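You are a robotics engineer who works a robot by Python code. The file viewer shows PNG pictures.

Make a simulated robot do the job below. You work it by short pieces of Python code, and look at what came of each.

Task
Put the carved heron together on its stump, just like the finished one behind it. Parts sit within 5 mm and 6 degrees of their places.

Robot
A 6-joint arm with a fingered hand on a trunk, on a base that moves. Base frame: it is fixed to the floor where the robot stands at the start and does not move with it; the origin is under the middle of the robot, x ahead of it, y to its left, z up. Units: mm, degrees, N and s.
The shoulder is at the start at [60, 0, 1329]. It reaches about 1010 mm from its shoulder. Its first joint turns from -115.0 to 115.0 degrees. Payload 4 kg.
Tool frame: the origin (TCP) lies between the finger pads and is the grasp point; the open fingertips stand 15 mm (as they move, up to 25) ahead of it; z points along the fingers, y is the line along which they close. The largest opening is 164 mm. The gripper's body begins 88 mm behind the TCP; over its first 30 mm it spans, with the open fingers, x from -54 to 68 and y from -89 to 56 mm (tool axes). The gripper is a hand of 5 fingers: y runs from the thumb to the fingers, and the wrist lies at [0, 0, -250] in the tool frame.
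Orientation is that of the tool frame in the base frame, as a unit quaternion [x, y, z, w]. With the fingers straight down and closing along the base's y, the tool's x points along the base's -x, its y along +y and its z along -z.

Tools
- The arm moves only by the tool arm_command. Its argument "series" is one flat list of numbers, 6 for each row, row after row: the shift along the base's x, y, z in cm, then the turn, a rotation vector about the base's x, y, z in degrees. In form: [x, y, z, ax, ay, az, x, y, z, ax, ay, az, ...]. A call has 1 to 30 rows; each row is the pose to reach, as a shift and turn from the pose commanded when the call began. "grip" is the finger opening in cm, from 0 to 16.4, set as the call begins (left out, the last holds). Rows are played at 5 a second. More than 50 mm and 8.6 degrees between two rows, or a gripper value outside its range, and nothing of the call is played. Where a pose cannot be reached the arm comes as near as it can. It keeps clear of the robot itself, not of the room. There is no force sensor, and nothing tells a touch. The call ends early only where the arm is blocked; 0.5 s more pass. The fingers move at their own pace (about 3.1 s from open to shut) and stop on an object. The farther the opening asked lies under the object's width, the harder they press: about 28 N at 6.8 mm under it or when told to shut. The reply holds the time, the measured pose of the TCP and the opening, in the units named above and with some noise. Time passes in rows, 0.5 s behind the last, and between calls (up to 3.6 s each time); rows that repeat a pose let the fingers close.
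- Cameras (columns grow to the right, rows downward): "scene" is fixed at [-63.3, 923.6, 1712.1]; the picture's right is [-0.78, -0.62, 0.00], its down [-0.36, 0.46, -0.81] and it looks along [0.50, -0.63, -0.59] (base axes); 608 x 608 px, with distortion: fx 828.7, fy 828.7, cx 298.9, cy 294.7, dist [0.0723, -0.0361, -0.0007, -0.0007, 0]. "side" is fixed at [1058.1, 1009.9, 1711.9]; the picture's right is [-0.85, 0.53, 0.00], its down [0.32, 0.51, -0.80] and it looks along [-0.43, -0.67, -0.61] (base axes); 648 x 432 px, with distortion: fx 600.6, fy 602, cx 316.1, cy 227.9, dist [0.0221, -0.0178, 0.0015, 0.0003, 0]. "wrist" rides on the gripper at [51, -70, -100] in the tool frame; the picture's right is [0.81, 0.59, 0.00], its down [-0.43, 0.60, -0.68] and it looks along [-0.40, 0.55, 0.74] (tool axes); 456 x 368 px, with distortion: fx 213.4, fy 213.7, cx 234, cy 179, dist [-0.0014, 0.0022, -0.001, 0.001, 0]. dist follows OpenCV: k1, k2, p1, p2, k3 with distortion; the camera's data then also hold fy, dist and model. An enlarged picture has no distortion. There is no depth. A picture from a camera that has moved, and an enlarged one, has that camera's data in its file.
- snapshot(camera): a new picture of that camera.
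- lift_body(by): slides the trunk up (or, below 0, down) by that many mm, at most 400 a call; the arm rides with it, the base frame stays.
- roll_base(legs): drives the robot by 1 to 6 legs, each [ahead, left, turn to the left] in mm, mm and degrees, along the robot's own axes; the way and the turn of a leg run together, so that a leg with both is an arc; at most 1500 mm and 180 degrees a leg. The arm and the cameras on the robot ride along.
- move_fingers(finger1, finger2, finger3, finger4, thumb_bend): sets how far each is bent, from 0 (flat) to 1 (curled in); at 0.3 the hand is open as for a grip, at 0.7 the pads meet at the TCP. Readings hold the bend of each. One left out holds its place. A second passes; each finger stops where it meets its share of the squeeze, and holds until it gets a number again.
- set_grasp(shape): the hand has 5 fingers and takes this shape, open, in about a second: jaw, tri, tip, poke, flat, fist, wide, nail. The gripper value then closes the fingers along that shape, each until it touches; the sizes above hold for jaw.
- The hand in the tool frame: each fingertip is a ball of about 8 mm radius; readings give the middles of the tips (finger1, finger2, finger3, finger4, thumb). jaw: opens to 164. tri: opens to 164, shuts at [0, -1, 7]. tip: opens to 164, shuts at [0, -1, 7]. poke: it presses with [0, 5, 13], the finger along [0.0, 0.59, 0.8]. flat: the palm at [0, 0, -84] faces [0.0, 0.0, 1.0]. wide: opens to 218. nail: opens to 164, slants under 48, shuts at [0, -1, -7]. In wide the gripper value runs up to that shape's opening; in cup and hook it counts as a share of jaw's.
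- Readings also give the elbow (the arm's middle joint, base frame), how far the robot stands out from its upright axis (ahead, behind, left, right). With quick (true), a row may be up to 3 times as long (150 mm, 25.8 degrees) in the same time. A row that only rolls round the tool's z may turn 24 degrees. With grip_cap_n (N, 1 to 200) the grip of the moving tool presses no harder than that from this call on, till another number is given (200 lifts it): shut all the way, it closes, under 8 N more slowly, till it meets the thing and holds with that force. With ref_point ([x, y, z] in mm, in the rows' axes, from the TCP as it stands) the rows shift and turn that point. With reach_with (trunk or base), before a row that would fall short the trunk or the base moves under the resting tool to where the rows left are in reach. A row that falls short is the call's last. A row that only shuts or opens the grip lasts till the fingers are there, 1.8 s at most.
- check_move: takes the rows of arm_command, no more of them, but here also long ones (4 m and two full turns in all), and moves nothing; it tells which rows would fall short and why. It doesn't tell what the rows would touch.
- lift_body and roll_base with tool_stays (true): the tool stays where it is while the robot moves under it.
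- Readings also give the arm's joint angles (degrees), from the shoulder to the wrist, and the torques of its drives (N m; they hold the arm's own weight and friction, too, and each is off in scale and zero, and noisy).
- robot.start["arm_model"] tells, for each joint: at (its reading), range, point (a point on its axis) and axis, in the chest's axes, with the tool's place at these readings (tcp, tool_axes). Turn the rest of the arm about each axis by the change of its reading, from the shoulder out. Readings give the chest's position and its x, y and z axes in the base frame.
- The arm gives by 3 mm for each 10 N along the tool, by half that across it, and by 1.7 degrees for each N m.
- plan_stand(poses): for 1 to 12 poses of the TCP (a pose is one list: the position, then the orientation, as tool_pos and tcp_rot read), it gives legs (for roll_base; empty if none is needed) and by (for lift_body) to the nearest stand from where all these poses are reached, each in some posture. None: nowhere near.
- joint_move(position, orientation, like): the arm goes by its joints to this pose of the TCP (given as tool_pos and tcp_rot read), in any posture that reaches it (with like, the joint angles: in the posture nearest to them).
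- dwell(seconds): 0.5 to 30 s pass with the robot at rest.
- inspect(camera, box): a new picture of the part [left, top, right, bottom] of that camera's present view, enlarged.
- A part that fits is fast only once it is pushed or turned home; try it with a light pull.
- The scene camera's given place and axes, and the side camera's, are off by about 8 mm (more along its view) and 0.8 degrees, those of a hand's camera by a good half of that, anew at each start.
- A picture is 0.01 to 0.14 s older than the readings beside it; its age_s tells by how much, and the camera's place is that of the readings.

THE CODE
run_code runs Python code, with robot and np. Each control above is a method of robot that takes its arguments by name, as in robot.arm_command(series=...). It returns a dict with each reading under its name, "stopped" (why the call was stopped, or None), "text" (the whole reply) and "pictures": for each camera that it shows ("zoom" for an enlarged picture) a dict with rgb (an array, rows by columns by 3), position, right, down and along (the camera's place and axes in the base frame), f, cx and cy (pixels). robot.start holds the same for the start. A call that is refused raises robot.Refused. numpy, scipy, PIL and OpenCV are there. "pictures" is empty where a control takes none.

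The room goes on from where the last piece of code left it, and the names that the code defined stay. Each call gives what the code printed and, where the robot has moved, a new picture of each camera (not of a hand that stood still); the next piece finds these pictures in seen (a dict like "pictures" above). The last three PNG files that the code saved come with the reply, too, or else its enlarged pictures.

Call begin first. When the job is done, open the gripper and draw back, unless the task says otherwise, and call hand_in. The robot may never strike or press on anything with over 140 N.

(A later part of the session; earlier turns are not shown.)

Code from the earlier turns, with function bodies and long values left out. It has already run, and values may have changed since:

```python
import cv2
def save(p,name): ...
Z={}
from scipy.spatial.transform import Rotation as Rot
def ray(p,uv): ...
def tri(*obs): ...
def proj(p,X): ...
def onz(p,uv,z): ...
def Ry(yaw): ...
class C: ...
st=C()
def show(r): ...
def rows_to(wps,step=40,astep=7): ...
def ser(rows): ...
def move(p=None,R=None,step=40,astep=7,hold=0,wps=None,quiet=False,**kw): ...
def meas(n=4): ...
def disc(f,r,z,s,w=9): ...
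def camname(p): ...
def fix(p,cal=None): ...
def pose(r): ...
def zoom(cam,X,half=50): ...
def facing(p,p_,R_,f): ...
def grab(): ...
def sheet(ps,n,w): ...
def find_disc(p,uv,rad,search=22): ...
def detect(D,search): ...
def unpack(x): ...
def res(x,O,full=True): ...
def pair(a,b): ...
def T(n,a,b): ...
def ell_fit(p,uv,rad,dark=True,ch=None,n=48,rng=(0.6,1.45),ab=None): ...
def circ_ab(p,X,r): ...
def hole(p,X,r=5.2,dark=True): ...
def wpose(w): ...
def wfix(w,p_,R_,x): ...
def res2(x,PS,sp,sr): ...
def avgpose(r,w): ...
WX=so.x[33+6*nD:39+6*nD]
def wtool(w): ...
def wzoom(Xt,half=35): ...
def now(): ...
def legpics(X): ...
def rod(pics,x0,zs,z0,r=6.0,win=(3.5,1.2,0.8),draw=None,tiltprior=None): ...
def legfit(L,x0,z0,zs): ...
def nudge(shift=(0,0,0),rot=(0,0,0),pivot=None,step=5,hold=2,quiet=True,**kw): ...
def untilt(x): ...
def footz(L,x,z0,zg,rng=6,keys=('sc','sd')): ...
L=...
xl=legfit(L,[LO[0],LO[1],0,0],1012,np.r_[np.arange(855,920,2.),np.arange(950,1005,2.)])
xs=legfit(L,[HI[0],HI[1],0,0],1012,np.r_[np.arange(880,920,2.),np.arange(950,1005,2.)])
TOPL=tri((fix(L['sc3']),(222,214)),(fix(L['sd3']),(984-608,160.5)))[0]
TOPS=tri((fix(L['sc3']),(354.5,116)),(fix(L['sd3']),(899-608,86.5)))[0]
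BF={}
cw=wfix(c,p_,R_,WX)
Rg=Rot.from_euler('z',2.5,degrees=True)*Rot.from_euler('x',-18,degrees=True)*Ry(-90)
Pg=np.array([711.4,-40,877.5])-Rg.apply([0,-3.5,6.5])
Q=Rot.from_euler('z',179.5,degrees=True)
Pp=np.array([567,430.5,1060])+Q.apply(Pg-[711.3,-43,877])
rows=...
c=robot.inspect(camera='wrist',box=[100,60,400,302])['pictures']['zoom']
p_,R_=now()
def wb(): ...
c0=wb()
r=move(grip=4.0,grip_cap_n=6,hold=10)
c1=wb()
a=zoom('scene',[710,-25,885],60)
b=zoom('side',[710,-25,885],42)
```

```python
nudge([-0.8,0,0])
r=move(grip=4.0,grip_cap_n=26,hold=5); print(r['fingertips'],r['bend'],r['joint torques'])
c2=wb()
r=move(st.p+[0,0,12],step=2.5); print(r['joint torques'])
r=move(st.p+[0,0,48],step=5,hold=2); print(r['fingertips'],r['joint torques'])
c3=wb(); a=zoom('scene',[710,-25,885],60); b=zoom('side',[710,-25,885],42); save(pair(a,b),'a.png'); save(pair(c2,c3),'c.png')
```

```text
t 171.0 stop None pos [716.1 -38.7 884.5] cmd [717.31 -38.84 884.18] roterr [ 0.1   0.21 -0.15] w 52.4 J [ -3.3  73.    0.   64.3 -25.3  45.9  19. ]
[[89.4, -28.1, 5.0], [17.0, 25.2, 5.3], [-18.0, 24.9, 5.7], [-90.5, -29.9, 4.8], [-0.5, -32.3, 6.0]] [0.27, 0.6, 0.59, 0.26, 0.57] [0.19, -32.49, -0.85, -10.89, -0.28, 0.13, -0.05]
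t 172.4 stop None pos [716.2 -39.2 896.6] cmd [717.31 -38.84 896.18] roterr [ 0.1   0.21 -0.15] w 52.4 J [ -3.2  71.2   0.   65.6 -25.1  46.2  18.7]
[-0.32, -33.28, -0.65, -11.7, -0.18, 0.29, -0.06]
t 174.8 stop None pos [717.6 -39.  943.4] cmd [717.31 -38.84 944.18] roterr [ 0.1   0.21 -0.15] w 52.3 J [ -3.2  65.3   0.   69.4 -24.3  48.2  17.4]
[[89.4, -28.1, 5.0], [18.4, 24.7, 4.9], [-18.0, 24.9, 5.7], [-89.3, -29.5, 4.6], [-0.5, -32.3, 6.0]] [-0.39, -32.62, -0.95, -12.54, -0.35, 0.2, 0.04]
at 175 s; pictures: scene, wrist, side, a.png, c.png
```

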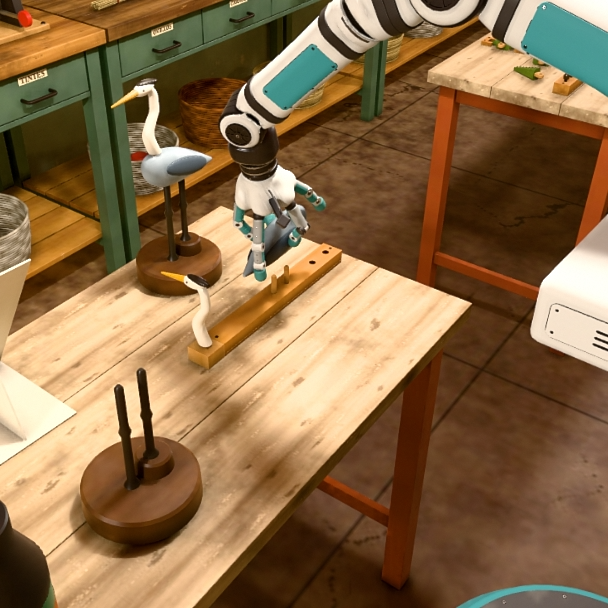

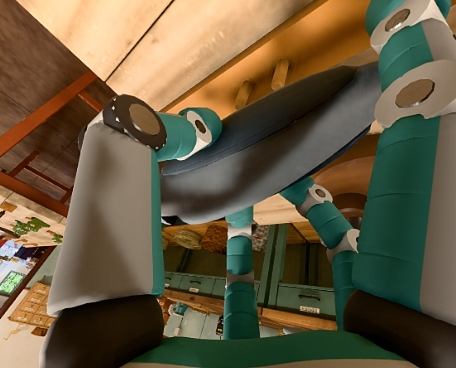

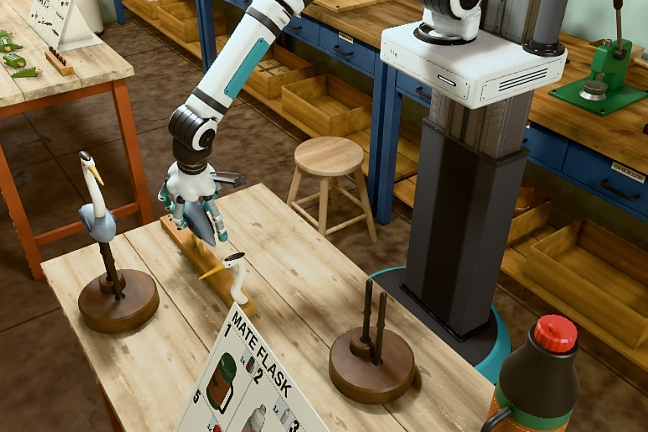

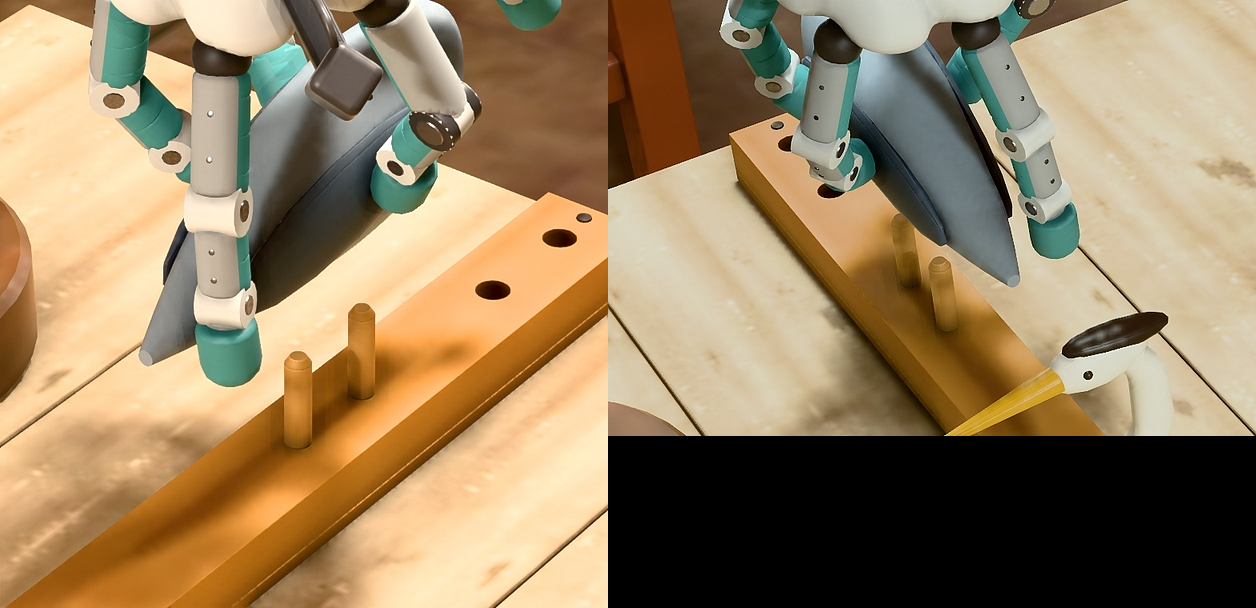

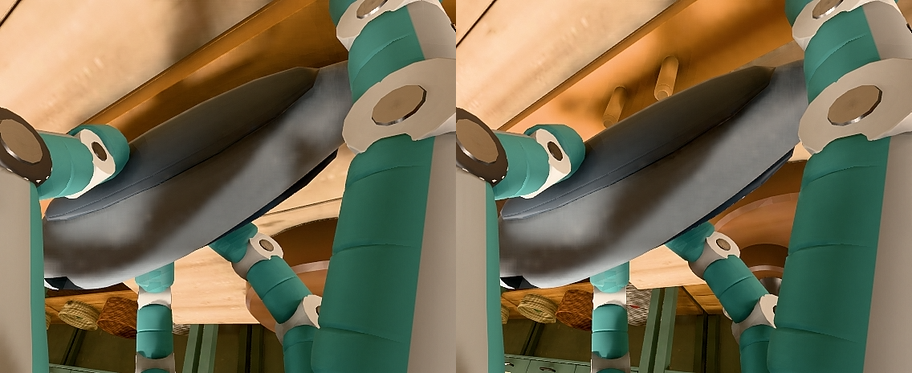

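```python
def Rz(a): return Rot.from_euler('z',a,degrees=True)
move(st.p+[0,0,110],step=20,quiet=True)
move([570,30,1100],step=25,quiet=True)
move(wps=[([560,100,1110],Rz(60)*Rg),([560,170,1110],Rz(120)*Rg),([560,230,1110],Rz(179.5)*Rg)],astep=6,hold=3)
PN=dict(sc=zoom('scene',[711,-43,850],51),sd=zoom('side',[711,-43,850],36)); save(pair(PN['sc'],PN['sd']),'b.png')
for x0 in ([711.9,-62,0,0],[710.5,-24.5,0,0]):
    print(rod([fix(PN['sc']),fix(PN['sd'])],x0,np.arange(832,858,1.),845,r=5.2,win=(2,1,0.8),tiltprior=100))
a=zoom('scene',st.p+[0,-20,0],70); b=zoom('side',st.p+[0,-20,0],50); save(pair(a,b),'a.png')
```

```text
t 184.9 stop None pos [ 558.7  219.1 1112.2] cmd [ 560.  230. 1110.] roterr [ -0.78   0.21 -12.23] w 52.5 J [ -16.6   28.2    0.   108.8   25.7   37.8 -172.9]
(array([712.56, -60.61,  -0.  ,   0.  ]), np.float64(0.021510883756088207), [(13, 9.66), (26, 9.77)])
(array([710.83, -22.58,  -0.  ,  -0.  ]), np.float64(0.03672267650275472), [(6, 9.63), (26, 9.82)])
at 185 s; pictures: scene, wrist, side, b.png, a.png
```

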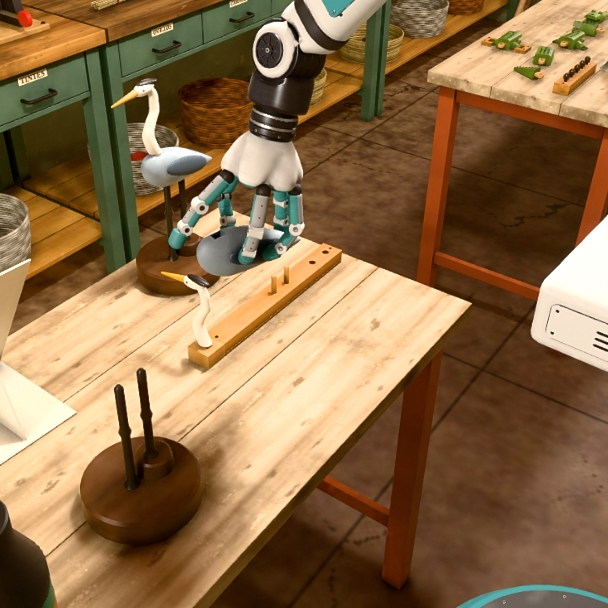

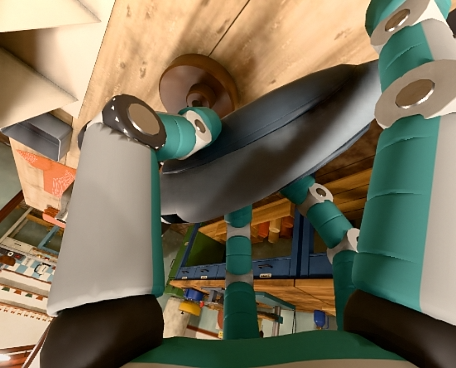

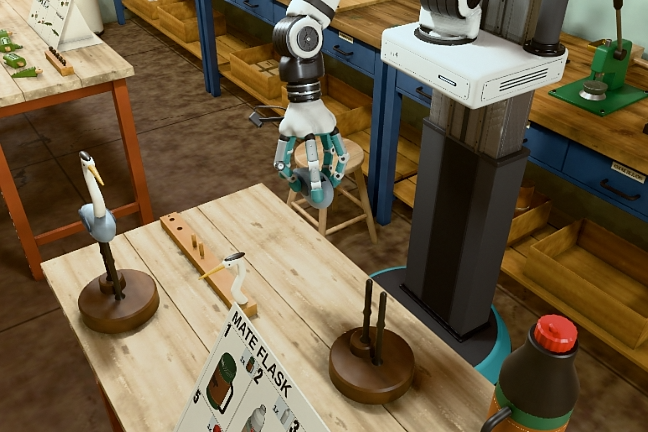

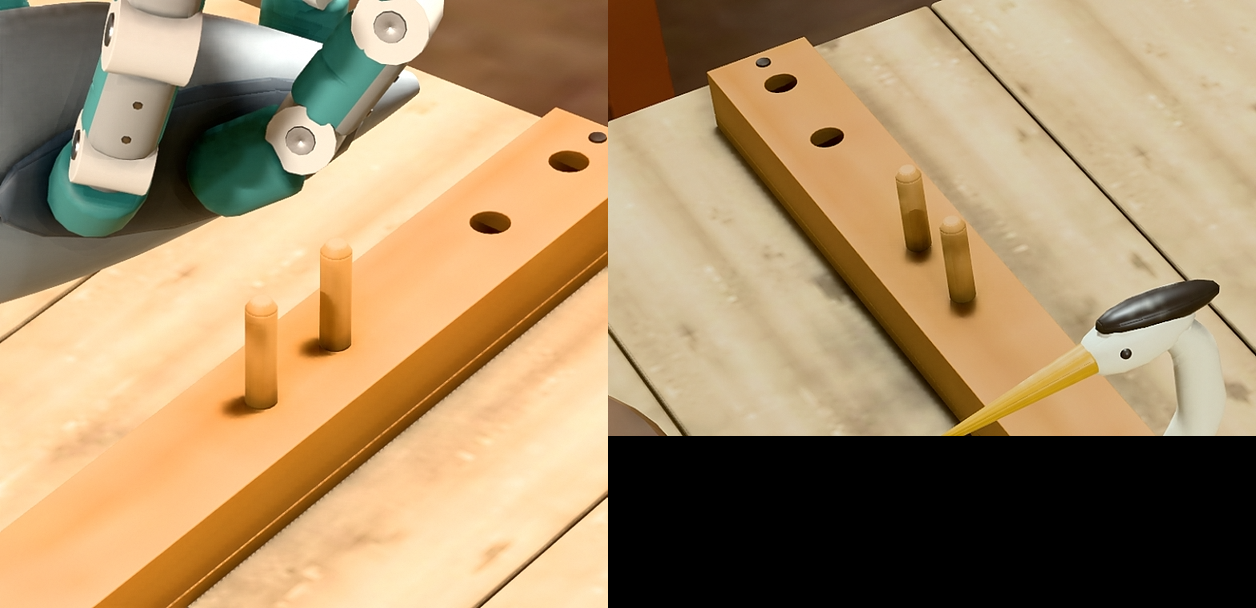

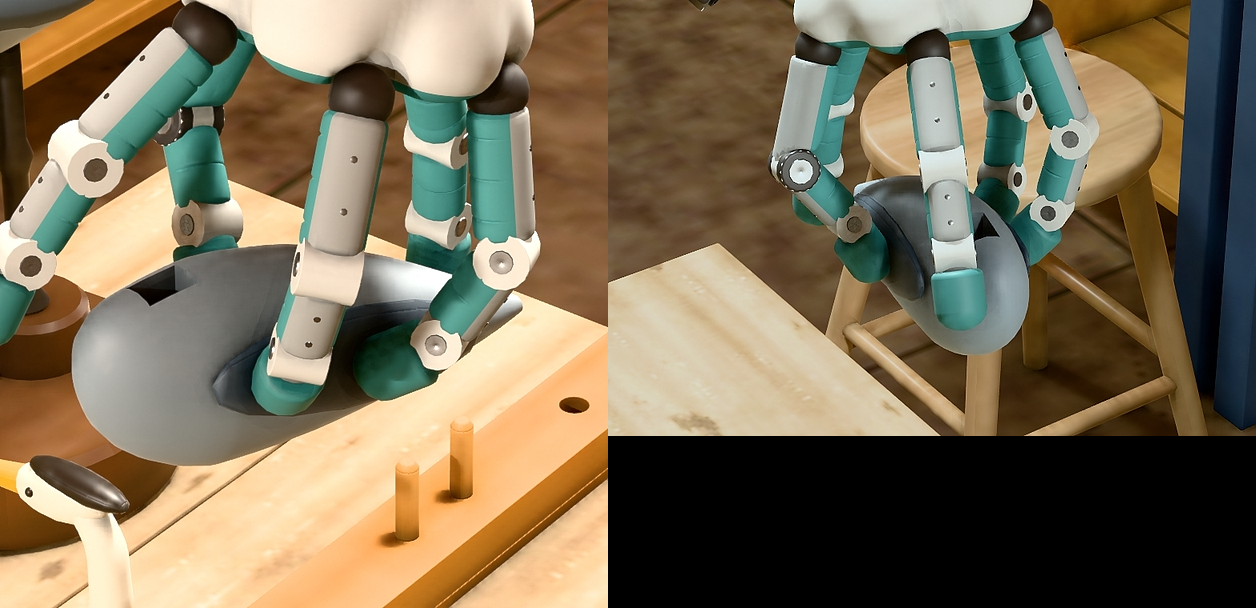

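```python
print(st.last['text'])
p_,R_=now(); st.p=p_.copy(); st.R=R_
r=move(st.p+[0,40,0],step=20,hold=2); print(r['text'])
```

```text
clock: 184.9
tool_pos: [558.7, 219.1, 1112.2]
tcp_rot: [-0.634, 0.759, 0.097, 0.114]
gripper_width: 52.5
shape: tri
bend: [0.27, 0.6, 0.59, 0.27, 0.57]
fingertips: [[89.4, -28.1, 5.0], [17.7, 24.0, 5.2], [-19.3, 23.5, 6.1], [-89.3, -29.5, 4.6], [-0.3, -33.7, 5.7]]
joint angles: [-16.6, 28.2, 0.0, 108.8, 25.7, 37.8, -172.9]
joint torques: [-0.3, -23.86, -0.83, -11.99, 0.74, -0.4, 0.02]
elbow: [249.9, 56.3, 1621.2]
out of reach, approached as far as the arm can: row 7 (row 7: joint 6 at its end (1 is at the shoulder); short by 5.0 mm and 6.0 degrees)
joints allow a turn about the tool's z of: [340.0, 0.0]
trunk travel left (down, up): [-857.0, 133.0]
robot x, y, heading: [1.9, -2.1, -0.2]
stands out: [638.0, 308.0, 313.0, 308.0]
chest position: [0.7, 1.8, 1328.2]
chest axes: [[1.0, 0.0, -0.0015], [0.0, 1.0, -0.0014], [0.0015, 0.0014, 1.0]]
t 185.9 stop None pos [ 559.3  258.8 1112. ] cmd [ 558.81  259.69 1111.5 ] roterr [-0.02 -0.14 -0.12] w 52.5 J [ -20.9   29.8    0.   106.1   24.7   37.5 -167.7]
clock: 185.9
tool_pos: [559.3, 258.8, 1112.0]
tcp_rot: [-0.633, 0.759, 0.096, 0.115]
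gripper_width: 52.5
shape: tri
bend: [0.27, 0.6, 0.59, 0.27, 0.57]
fingertips: [[89.4, -28.1, 5.0], [17.7, 24.0, 5.2], [-19.3, 23.5, 6.1], [-89.3, -29.5, 4.6], [-0.3, -33.7, 5.7]]
joint angles: [-20.9, 29.8, 0.0, 106.1, 24.7, 37.5, -167.7]
joint torques: [-0.1, -25.12, -0.62, -11.93, 0.63, -0.45, -0.06]
elbow: [254.5, 74.9, 1614.8]
joints allow a turn about the tool's z of: [340.0, 0.0]
trunk travel left (down, up): [-857.0, 133.0]
robot x, y, heading: [1.9, -2.1, -0.2]
stands out: [639.0, 308.0, 353.0, 308.0]
chest position: [0.8, 2.0, 1328.2]
chest axes: [[1.0, -0.0001, -0.0016], [0.0001, 1.0, -0.0015], [0.0016, 0.0015, 1.0]]
at 186 s; pictures: scene, wrist, side
```

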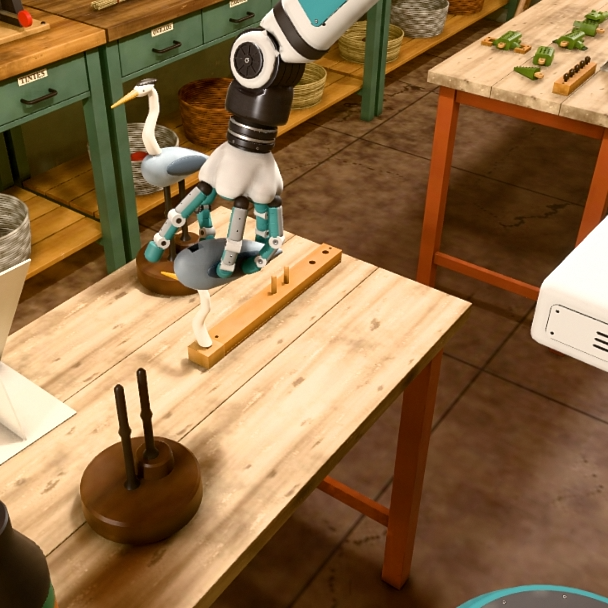

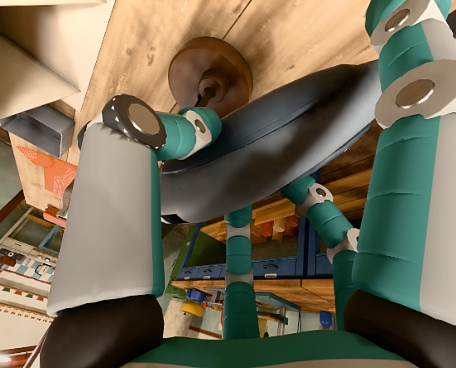

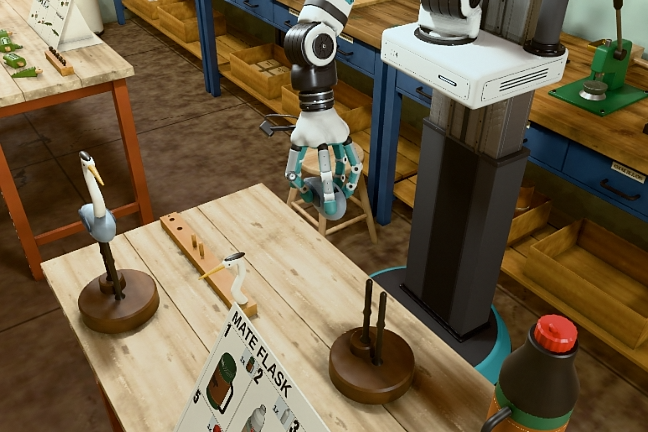

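```python
PF=tri((fix(PN['sc']),(336,245)),(fix(PN['sd']),(908-608,169.5)));PR=tri((fix(PN['sc']),(261,301)),(fix(PN['sd']),(953-608,219.5))); print(PF,PR)
PF=np.r_[712.56,-60.61,PF[0][2]];PR=np.r_[710.83,-22.58,PR[0][2]]
ML=dict(sc=Z['sc_mlegs'],sd=Z['sd_mlegs'])
mf=legfit(ML,[915.3,26.6,0,0],1013,np.r_[np.arange(855,920,2.),np.arange(950,975,2.)]); mr=legfit(ML,[918,-11.8,0,0],1013,np.r_[np.arange(880,920,2.),np.arange(950,975,2.)])
def frame(f,r_):
    d=(f-r_)[:2]; d=d/np.linalg.norm(d); return (f+r_)/2,Rot.from_matrix(np.array([[d[0],-d[1],0],[d[1],d[0],0],[0,0,1]]))
o_r,F_r=frame(PF,PR); BL={k:F_r.inv().apply(v-o_r) for k,v in BF.items()}; print(BL)
o_m,F_m=frame(np.r_[mf[:2],1013],np.r_[mr[:2],1013]); print(o_m,F_m.as_euler('zyx',degrees=True))
for k in ['tail','wrR','wfL','wrL']: print(k,proj(fix(Z['sc_mbody']),o_m+F_m.apply(BL[k])),proj(fix(Z['sd_mbody']),o_m+F_m.apply(BL[k]))+[608,0])
BL['wfR']=BL['wfL']*[1,-1,1]; print(proj(fix(Z['sc_mbody']),o_m+F_m.apply(BL['wfR'])),proj(fix(Z['sd_mbody']),o_m+F_m.apply(BL['wfR']))+[608,0])
o_t,F_t=frame(np.r_[xl[:2],1013],np.r_[xs[:2],1013]); print(o_t,F_t.as_euler('zyx',degrees=True),F_r.as_euler('zyx',degrees=True))
Qb=F_t*F_r.inv(); gp=np.array([716.2,-38.6,884.5])
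Pt=o_t+Qb.apply(gp-o_r); Rt=Qb*Rg; print(Pt)
move(wps=[([562,380,1110],st.R),([Pt[0],Pt[1],1110],st.R),([Pt[0],Pt[1],1110],Rt)],step=25,astep=4,quiet=True)
r=move(Pt+[0,0,60],step=10,hold=3); print('out of reach' in r['text'])
def bodypics(dz): return dict(sc=zoom('scene',o_t+[0,-10,dz+5],68),sd=zoom('side',o_t+[0,-10,dz+5],45))
B=bodypics(60); save(pair(B['sc'],B['sd']),'a.png')
```

```text
(array([712.16, -60.3 , 862.83]), array([0.08, 0.08])) (array([710.24, -22.17, 863.28]), array([0.08, 0.08]))
axis at 1013 [915.37  26.3 ] tilt deg [ 0.07 -0.06] err 0.065 [(40, 11.64), (44, 11.89)]
axis at 1013 [916.51 -11.28] tilt deg [-0.08 -0.08] err 0.119 [(22, 11.55), (21, 12.02)]
{'s1': array([30.09,  5.3 , 49.41]), 's2': array([30.82, -5.9 , 49.08]), 's3': array([48.45, -5.68, 47.28]), 's4': array([47.63,  5.59, 48.26]), 'wrR': array([-70.97,  15.71,  -8.52]), 'wrL': array([-70.47, -15.63,  -9.48]), 'wfL': array([ 35.02, -24.44,  28.95]), 'tail': array([-101.85,   -0.51,  -15.38])}
[ 915.94    7.51 1013.  ] [91.74  0.   -0.  ]
tail [[549.87 275.23]] [[852.62 141.6 ]]
wrR [[522.61 305.03]] [[920.64 152.73]]
wfL [[175.68 280.92]] [[877.05 256.57]]
wrL [[446.39 280.24]] [[833.1  184.67]]
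[[296.65 327.84]] [[1025.21  206.31]]
[ 567.08  430.45 1013.  ] [92.03  0.   -0.  ] [-87.4   0.   -0. ]
[ 562.55  427.5  1034.45]
t 189.5 stop None pos [ 563.1  427.7 1093.3] cmd [ 562.55  427.5  1094.45] roterr [-0.02 -0.05 -0.05] w 52.5 J [ -34.6   43.8    0.    85.    22.3   43.3 -162.5]
False
at 190 s; pictures: scene, wrist, side, a.png
```

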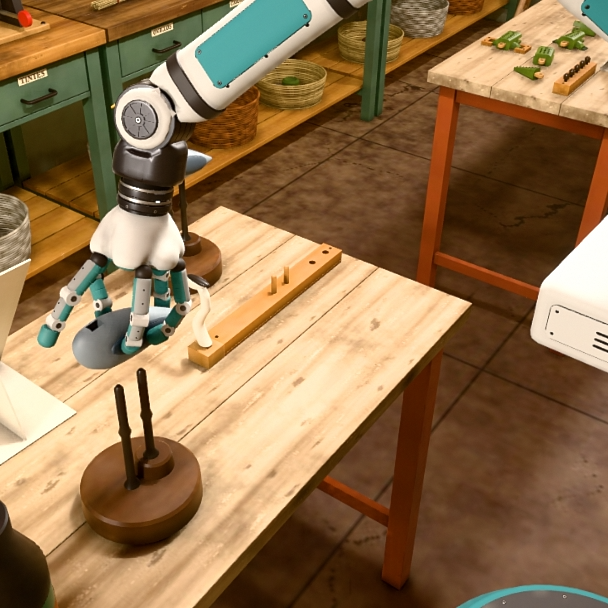

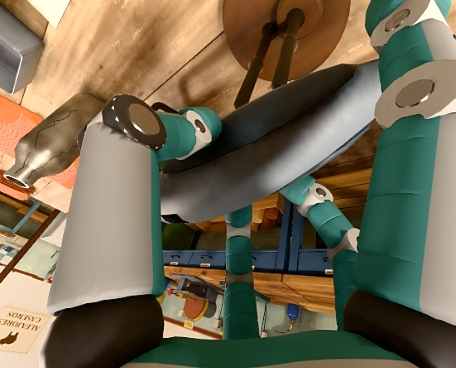

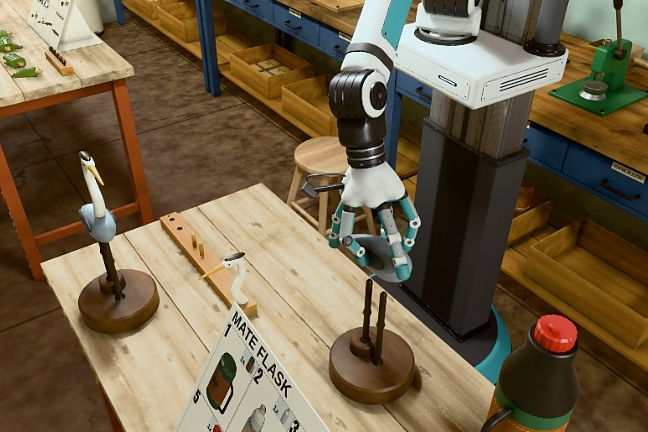

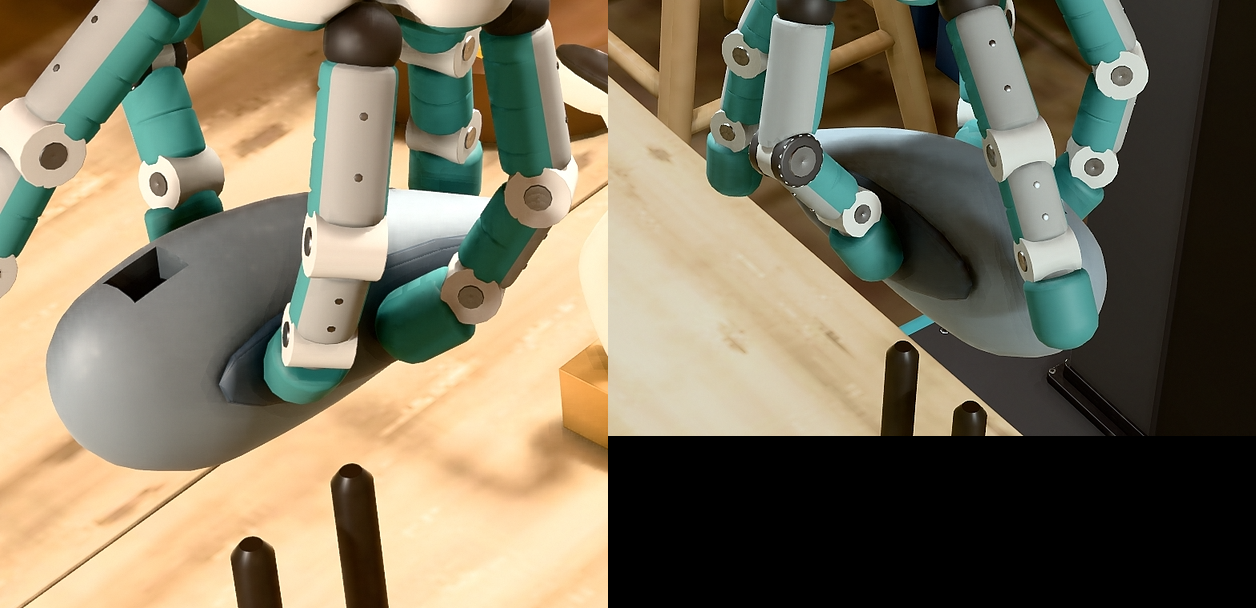

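```python
p_,R_=now(); print(p_,p_-Pt,(R_*Rt.inv()).as_rotvec(degrees=True))
# body features in the tool frame at the reference (hand open, body on its pins)
def overlay(p,pts,col=(255,0,0)):
    im=p['rgb'].copy()
    for u in proj(fix(p),np.array(pts)): cv2.drawMarker(im,(int(round(u[0])),int(round(u[1]))),col,cv2.MARKER_CROSS,7,1)
    return dict(p,rgb=im)
dz=60+(p_-Pt)[2]-60
pts={k:o_t+F_t.apply(v)+[0,0,(p_-Pt)[2]] for k,v in BL.items()}
a=zoom('scene',pts['s3']+[0,-15,-15],51); b=zoom('side',pts['wfL']+[-15,-10,0],36)
save(pair(overlay(a,list(pts.values())),overlay(b,list(pts.values()))),'a.png')
for k in ['s1','s2','s3','s4']: print(k,proj(fix(a),pts[k]))
cc=wb(); save(pair(c3,cc),'c.png')
def crop(p,u,v,h=50,k=6): 
    x0,y0=int(u-h),int(v-h); return cv2.resize(p['rgb'][y0:y0+2*h,x0:x0+2*h],None,fx=k,fy=k,interpolation=cv2.INTER_CUBIC),(x0,y0)
u=proj(fix(a),(pts['s1']+pts['s3'])/2)[0]; im,o=crop(overlay(a,list(pts.values())),*u,h=60,k=5); save(im,'b.png'); print(o)
```

```text
[ 562.92  428.03 1092.98] [ 0.37  0.53 58.53] [-0.05 -0.07 -0.09]
s1 [[342.58 246.9 ]]
s2 [[298.72 228.41]]
s3 [[230.49 281.88]]
s4 [[274.66 298.03]]
(226, 204)
at 190 s; pictures: a.png, c.png, b.png
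```

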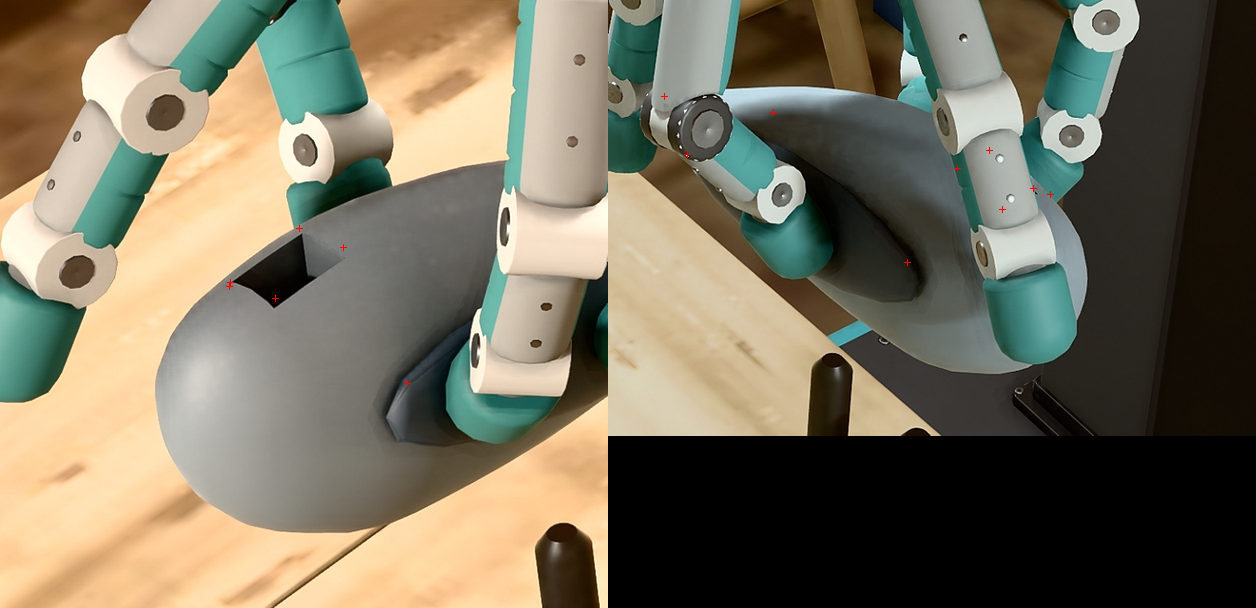

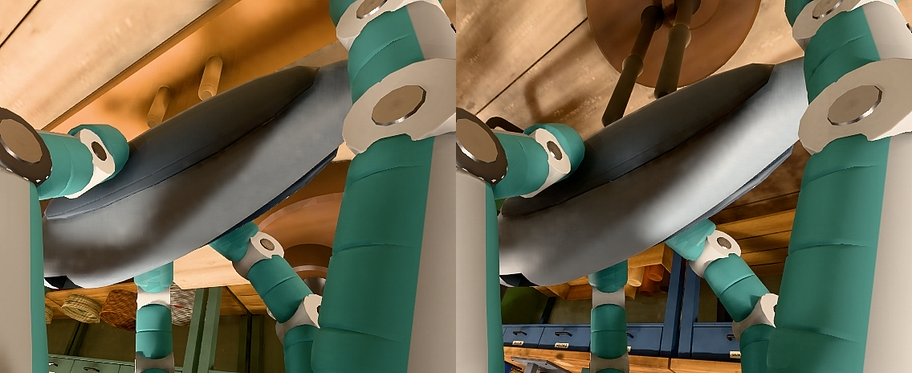

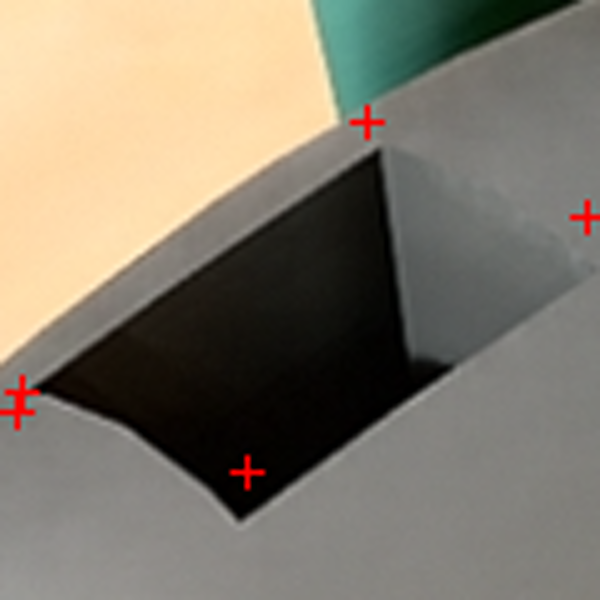

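```python
u=proj(fix(a),np.array([pts['s2'],pts['s2']-[0,0,10]])); print('vertical in picture',np.degrees(np.arctan2(*(u[1]-u[0]))),'seen',np.degrees(np.arctan2(32,217)))
hover=(st.p.copy(),st.R); a_h,b_h,pose_h=a,b,(p_,R_)
move(st.p+[0,0,20],quiet=True)
move(st.p,Rz(-32)*st.R,astep=5,hold=3)
p_,R_=now()
Tt={k:Rt.inv().apply(o_t+F_t.apply(v)-Pt) for k,v in BL.items()}
pts={k:p_+R_.apply(v) for k,v in Tt.items()}
V1=dict(sc=zoom('scene',pts['s2']+[-5,-15,-15],51),sd=zoom('side',pts['s2']+[-10,-15,-15],36),pose=(p_,R_))
save(pair(V1['sc'],V1['sd']),'a.png')
```

```text
vertical in picture 9.00665632714865 seen 8.388688900560066
t 192.2 stop None pos [ 562.1  428.7 1113.3] cmd [ 562.55  427.5  1114.45] roterr [-0.03 -0.23  0.07] w 52.3 J [ -37.8   38.2    0.    91.6   12.    33.7 -121.3]
at 192 s; pictures: scene, wrist, side, a.png
```

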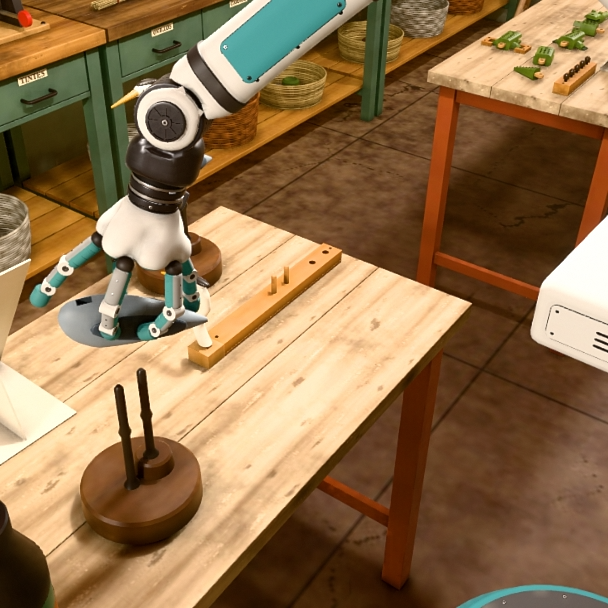

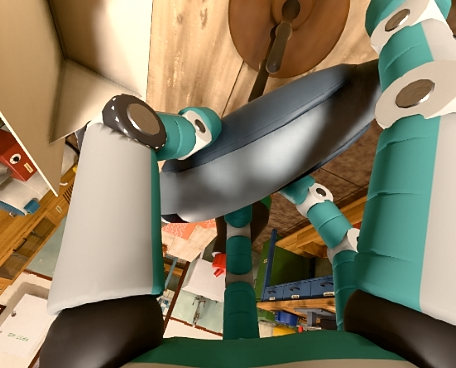

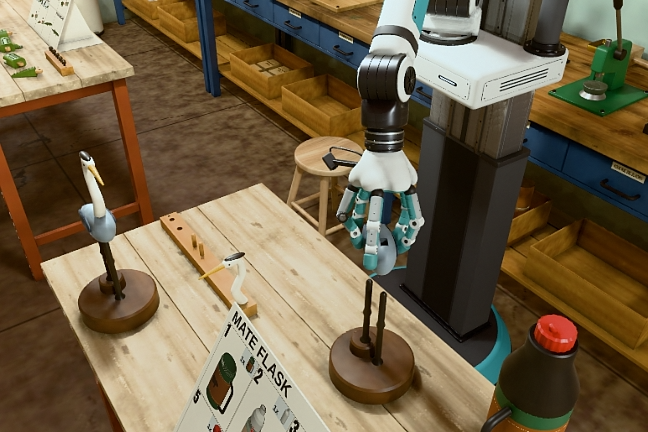

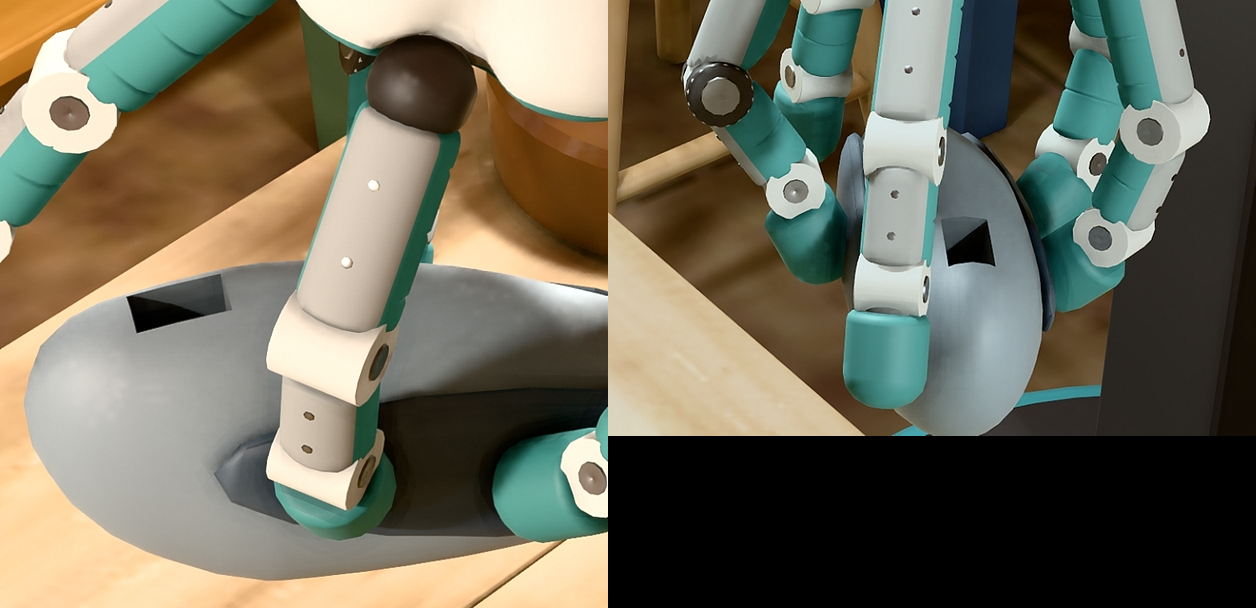

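```python
V1['sct']=zoom('scene',pts['tail']+[15,25,5],51)
def crop(p,u,v,h=50,k=6,gam=1.0,grid=10):
    x0,y0=int(u-h),int(v-h); src=np.pad(p['rgb'],((100,100),(100,100),(0,0)))[y0+100:y0+100+2*h,x0+100:x0+100+2*h]
    src=(255*(src/255.)**gam).astype(np.uint8)
    im=cv2.resize(src,None,fx=k,fy=k,interpolation=cv2.INTER_CUBIC)
    for t in range(2*h):
        if (x0+t)%grid==0:
            X=int((t+.5)*k); cv2.line(im,(X,0),(X,8),(255,0,0),1); cv2.putText(im,str(x0+t),(X-12,20),0,0.35,(255,0,0),1)
        if (y0+t)%grid==0:
            Y=int((t+.5)*k); cv2.line(im,(0,Y),(8,Y),(255,0,0),1); cv2.putText(im,str(y0+t),(10,Y+4),0,0.35,(255,0,0),1)
    return im
save(np.hstack([crop(V1['sc'],180,300,60,5,.7),crop(V1['sd'],360,240,30,10,.7)]),'a.png')
save(np.hstack([crop(Z['sc_body'],434,71,40,7,1),crop(Z['sd_body'],235,33,28,10,1)]),'b.png')
save(overlay(V1['sct'],[pts['tail'],pts['wrR']]),'c.png'); print(proj(fix(V1['sct']),pts['tail']))
```

```text
[[440.89 294.34]]
at 192 s; pictures: a.png, b.png, c.png
```

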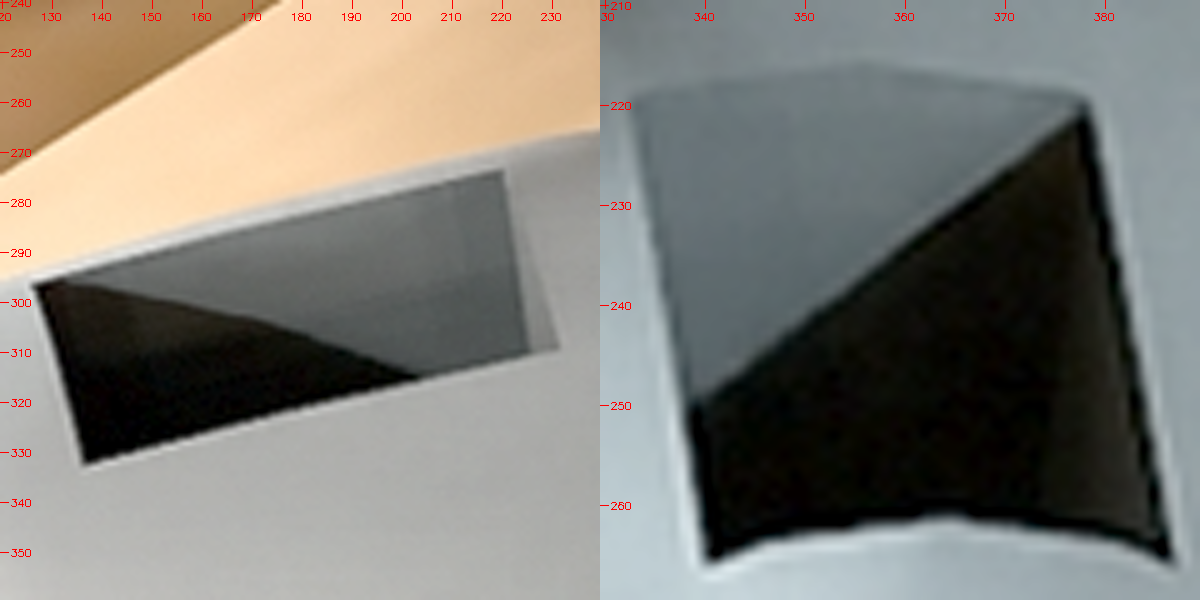

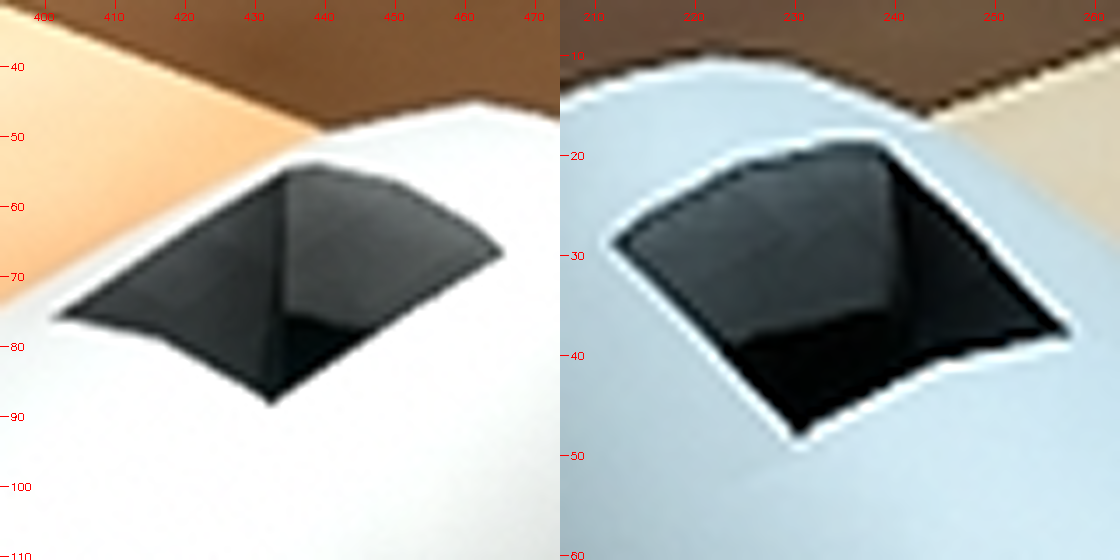

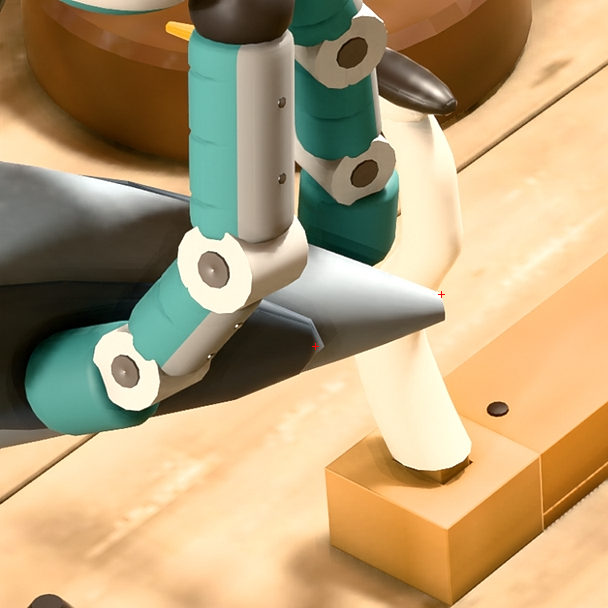

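```python
ref={'s1':((401.3,75.8),(230.4,48.3)),'s2':((432.3,88.4),(257.7,37.8)),'s3':((465.5,66.7),(238.8,18.8)),'s4':((434.8,54.5),(211.7,28.8))}
cur={'s1':((231.3,309),(378.2,219.3)),'s2':((220.2,273.4),(332.7,219)),'s3':((126.3,296.3),(340.3,265.8)),'s4':((136.3,332.6),(387,265.8))}
p_,R_=V1['pose']
def to_body(X,p_,R_): return F_t.inv().apply(Rt.apply(R_.inv().apply(X-p_))+Pt-o_t)
for k in ref:
    X,e=tri((fix(Z['sc_body']),ref[k][0]),(fix(Z['sd_body']),ref[k][1])); BL[k]=F_r.inv().apply(X-o_r)
    Y,e2=tri((fix(V1['sc']),cur[k][0]),(fix(V1['sd']),cur[k][1])); print(k,BL[k],round(e[0],2),'now',to_body(Y,p_,R_),round(e2[0],2))
print(BL['tail'])
save(np.hstack([crop(Z['sc_body'],160,450,30,10,1),crop(V1['sct'],430,308,30,10,1)]),'a.png')
save(np.hstack([crop(c0,310,70,30,10,.6),crop(cc,310,70,30,10,.6)]),'b.png')
save(np.hstack([crop(c0,60,250,50,6,.6),crop(cc,60,250,50,6,.6)]),'c.png')
```

```text
s1 [30.5   5.92 48.92] 0.14 now [30.63  6.83 47.98] 0.08
s2 [30.35 -5.93 49.08] 0.0 now [30.46 -4.89 48.29] 0.08
s3 [47.88 -5.88 48.11] 0.0 now [48.28 -5.17 47.28] 0.09
s4 [48.08  5.9  47.97] 0.07 now [48.49  6.68 47.05] 0.12
[-101.85   -0.51  -15.38]
at 192 s; pictures: a.png, b.png, c.png
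```

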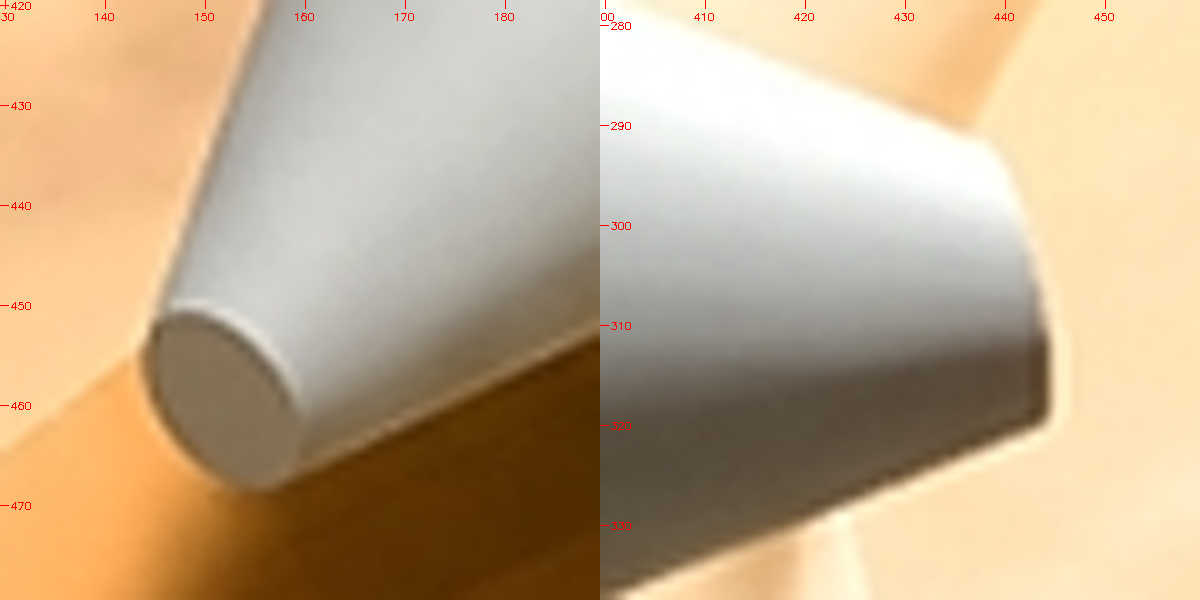

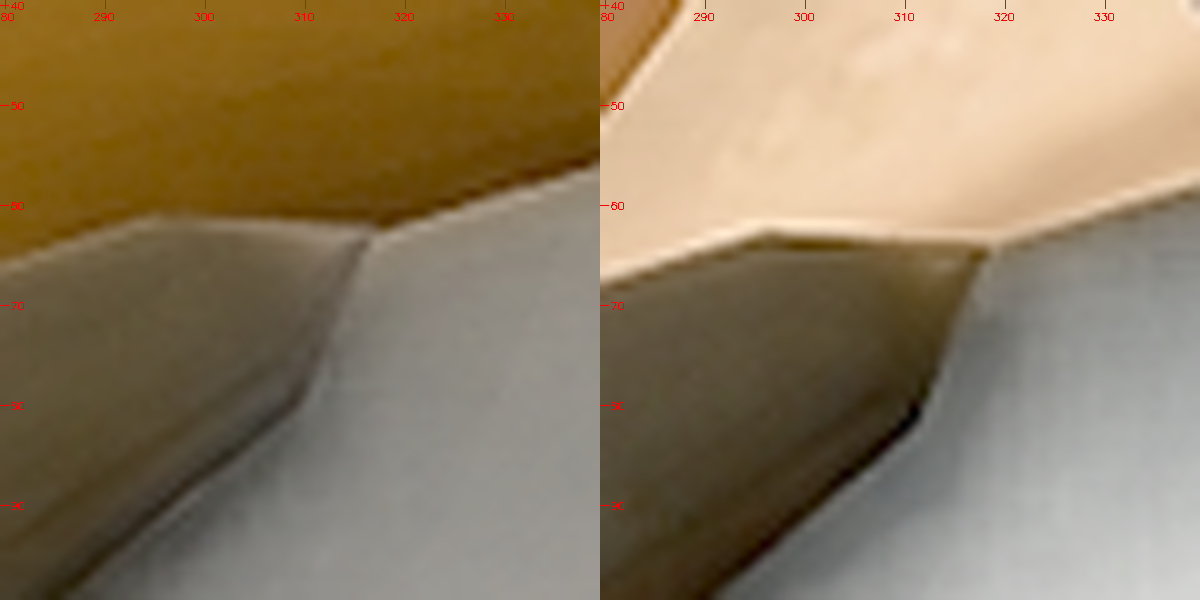

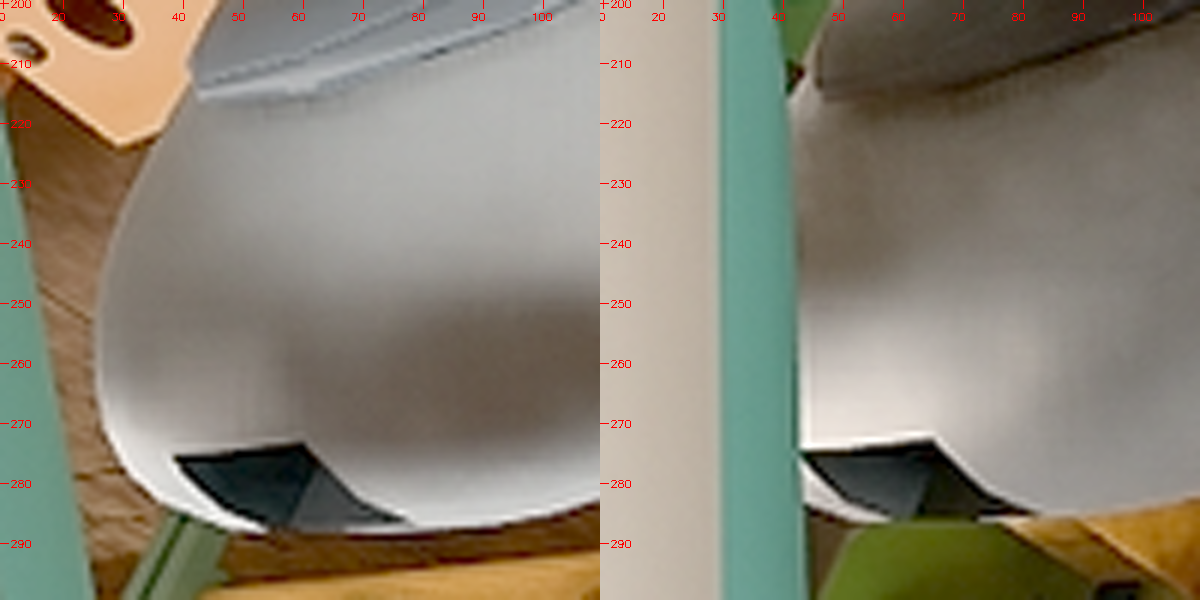

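```python
move(st.p,hover[1],astep=5,quiet=True)
r=move(Pt+[0.3,-0.6,33],step=8,hold=3); print(r['joint torques'])
p_,R_=now(); print(p_-Pt)
def socketpic(dz):
    pts={k:o_t+F_t.apply(v)+[0,0,dz] for k,v in BL.items()}
    a=zoom('scene',pts['s3']+[0,-25,-30],51); b=zoom('side',pts['wfL']+[-15,-15,-25],36)
    S4=np.array([pts[k] for k in ['s1','s2','s3','s4']]); u=proj(fix(a),S4)
    return a,b,u
a,b,u=socketpic(33-0.9); print(u)
save(pair(a,b),'a.png'); save(crop(a,*u.mean(0),65,6,.7),'b.png')
```

```text
t 195.9 stop None pos [ 563.9  427.1 1066.4] cmd [ 562.85  426.9  1067.45] roterr [-0.1  -0.06 -0.54] w 52.3 J [ -34.5   46.5    0.    84.8   23.3   41.  -163.7]
[-0.76, -30.97, -0.63, -13.05, 0.6, -0.39, -0.01]
[ 1.4   0.03 31.52]
[[295.14 222.96]
 [252.67 198.63]
 [184.98 248.43]
 [227.11 273.24]]
at 196 s; pictures: scene, wrist, side, a.png, b.png
```

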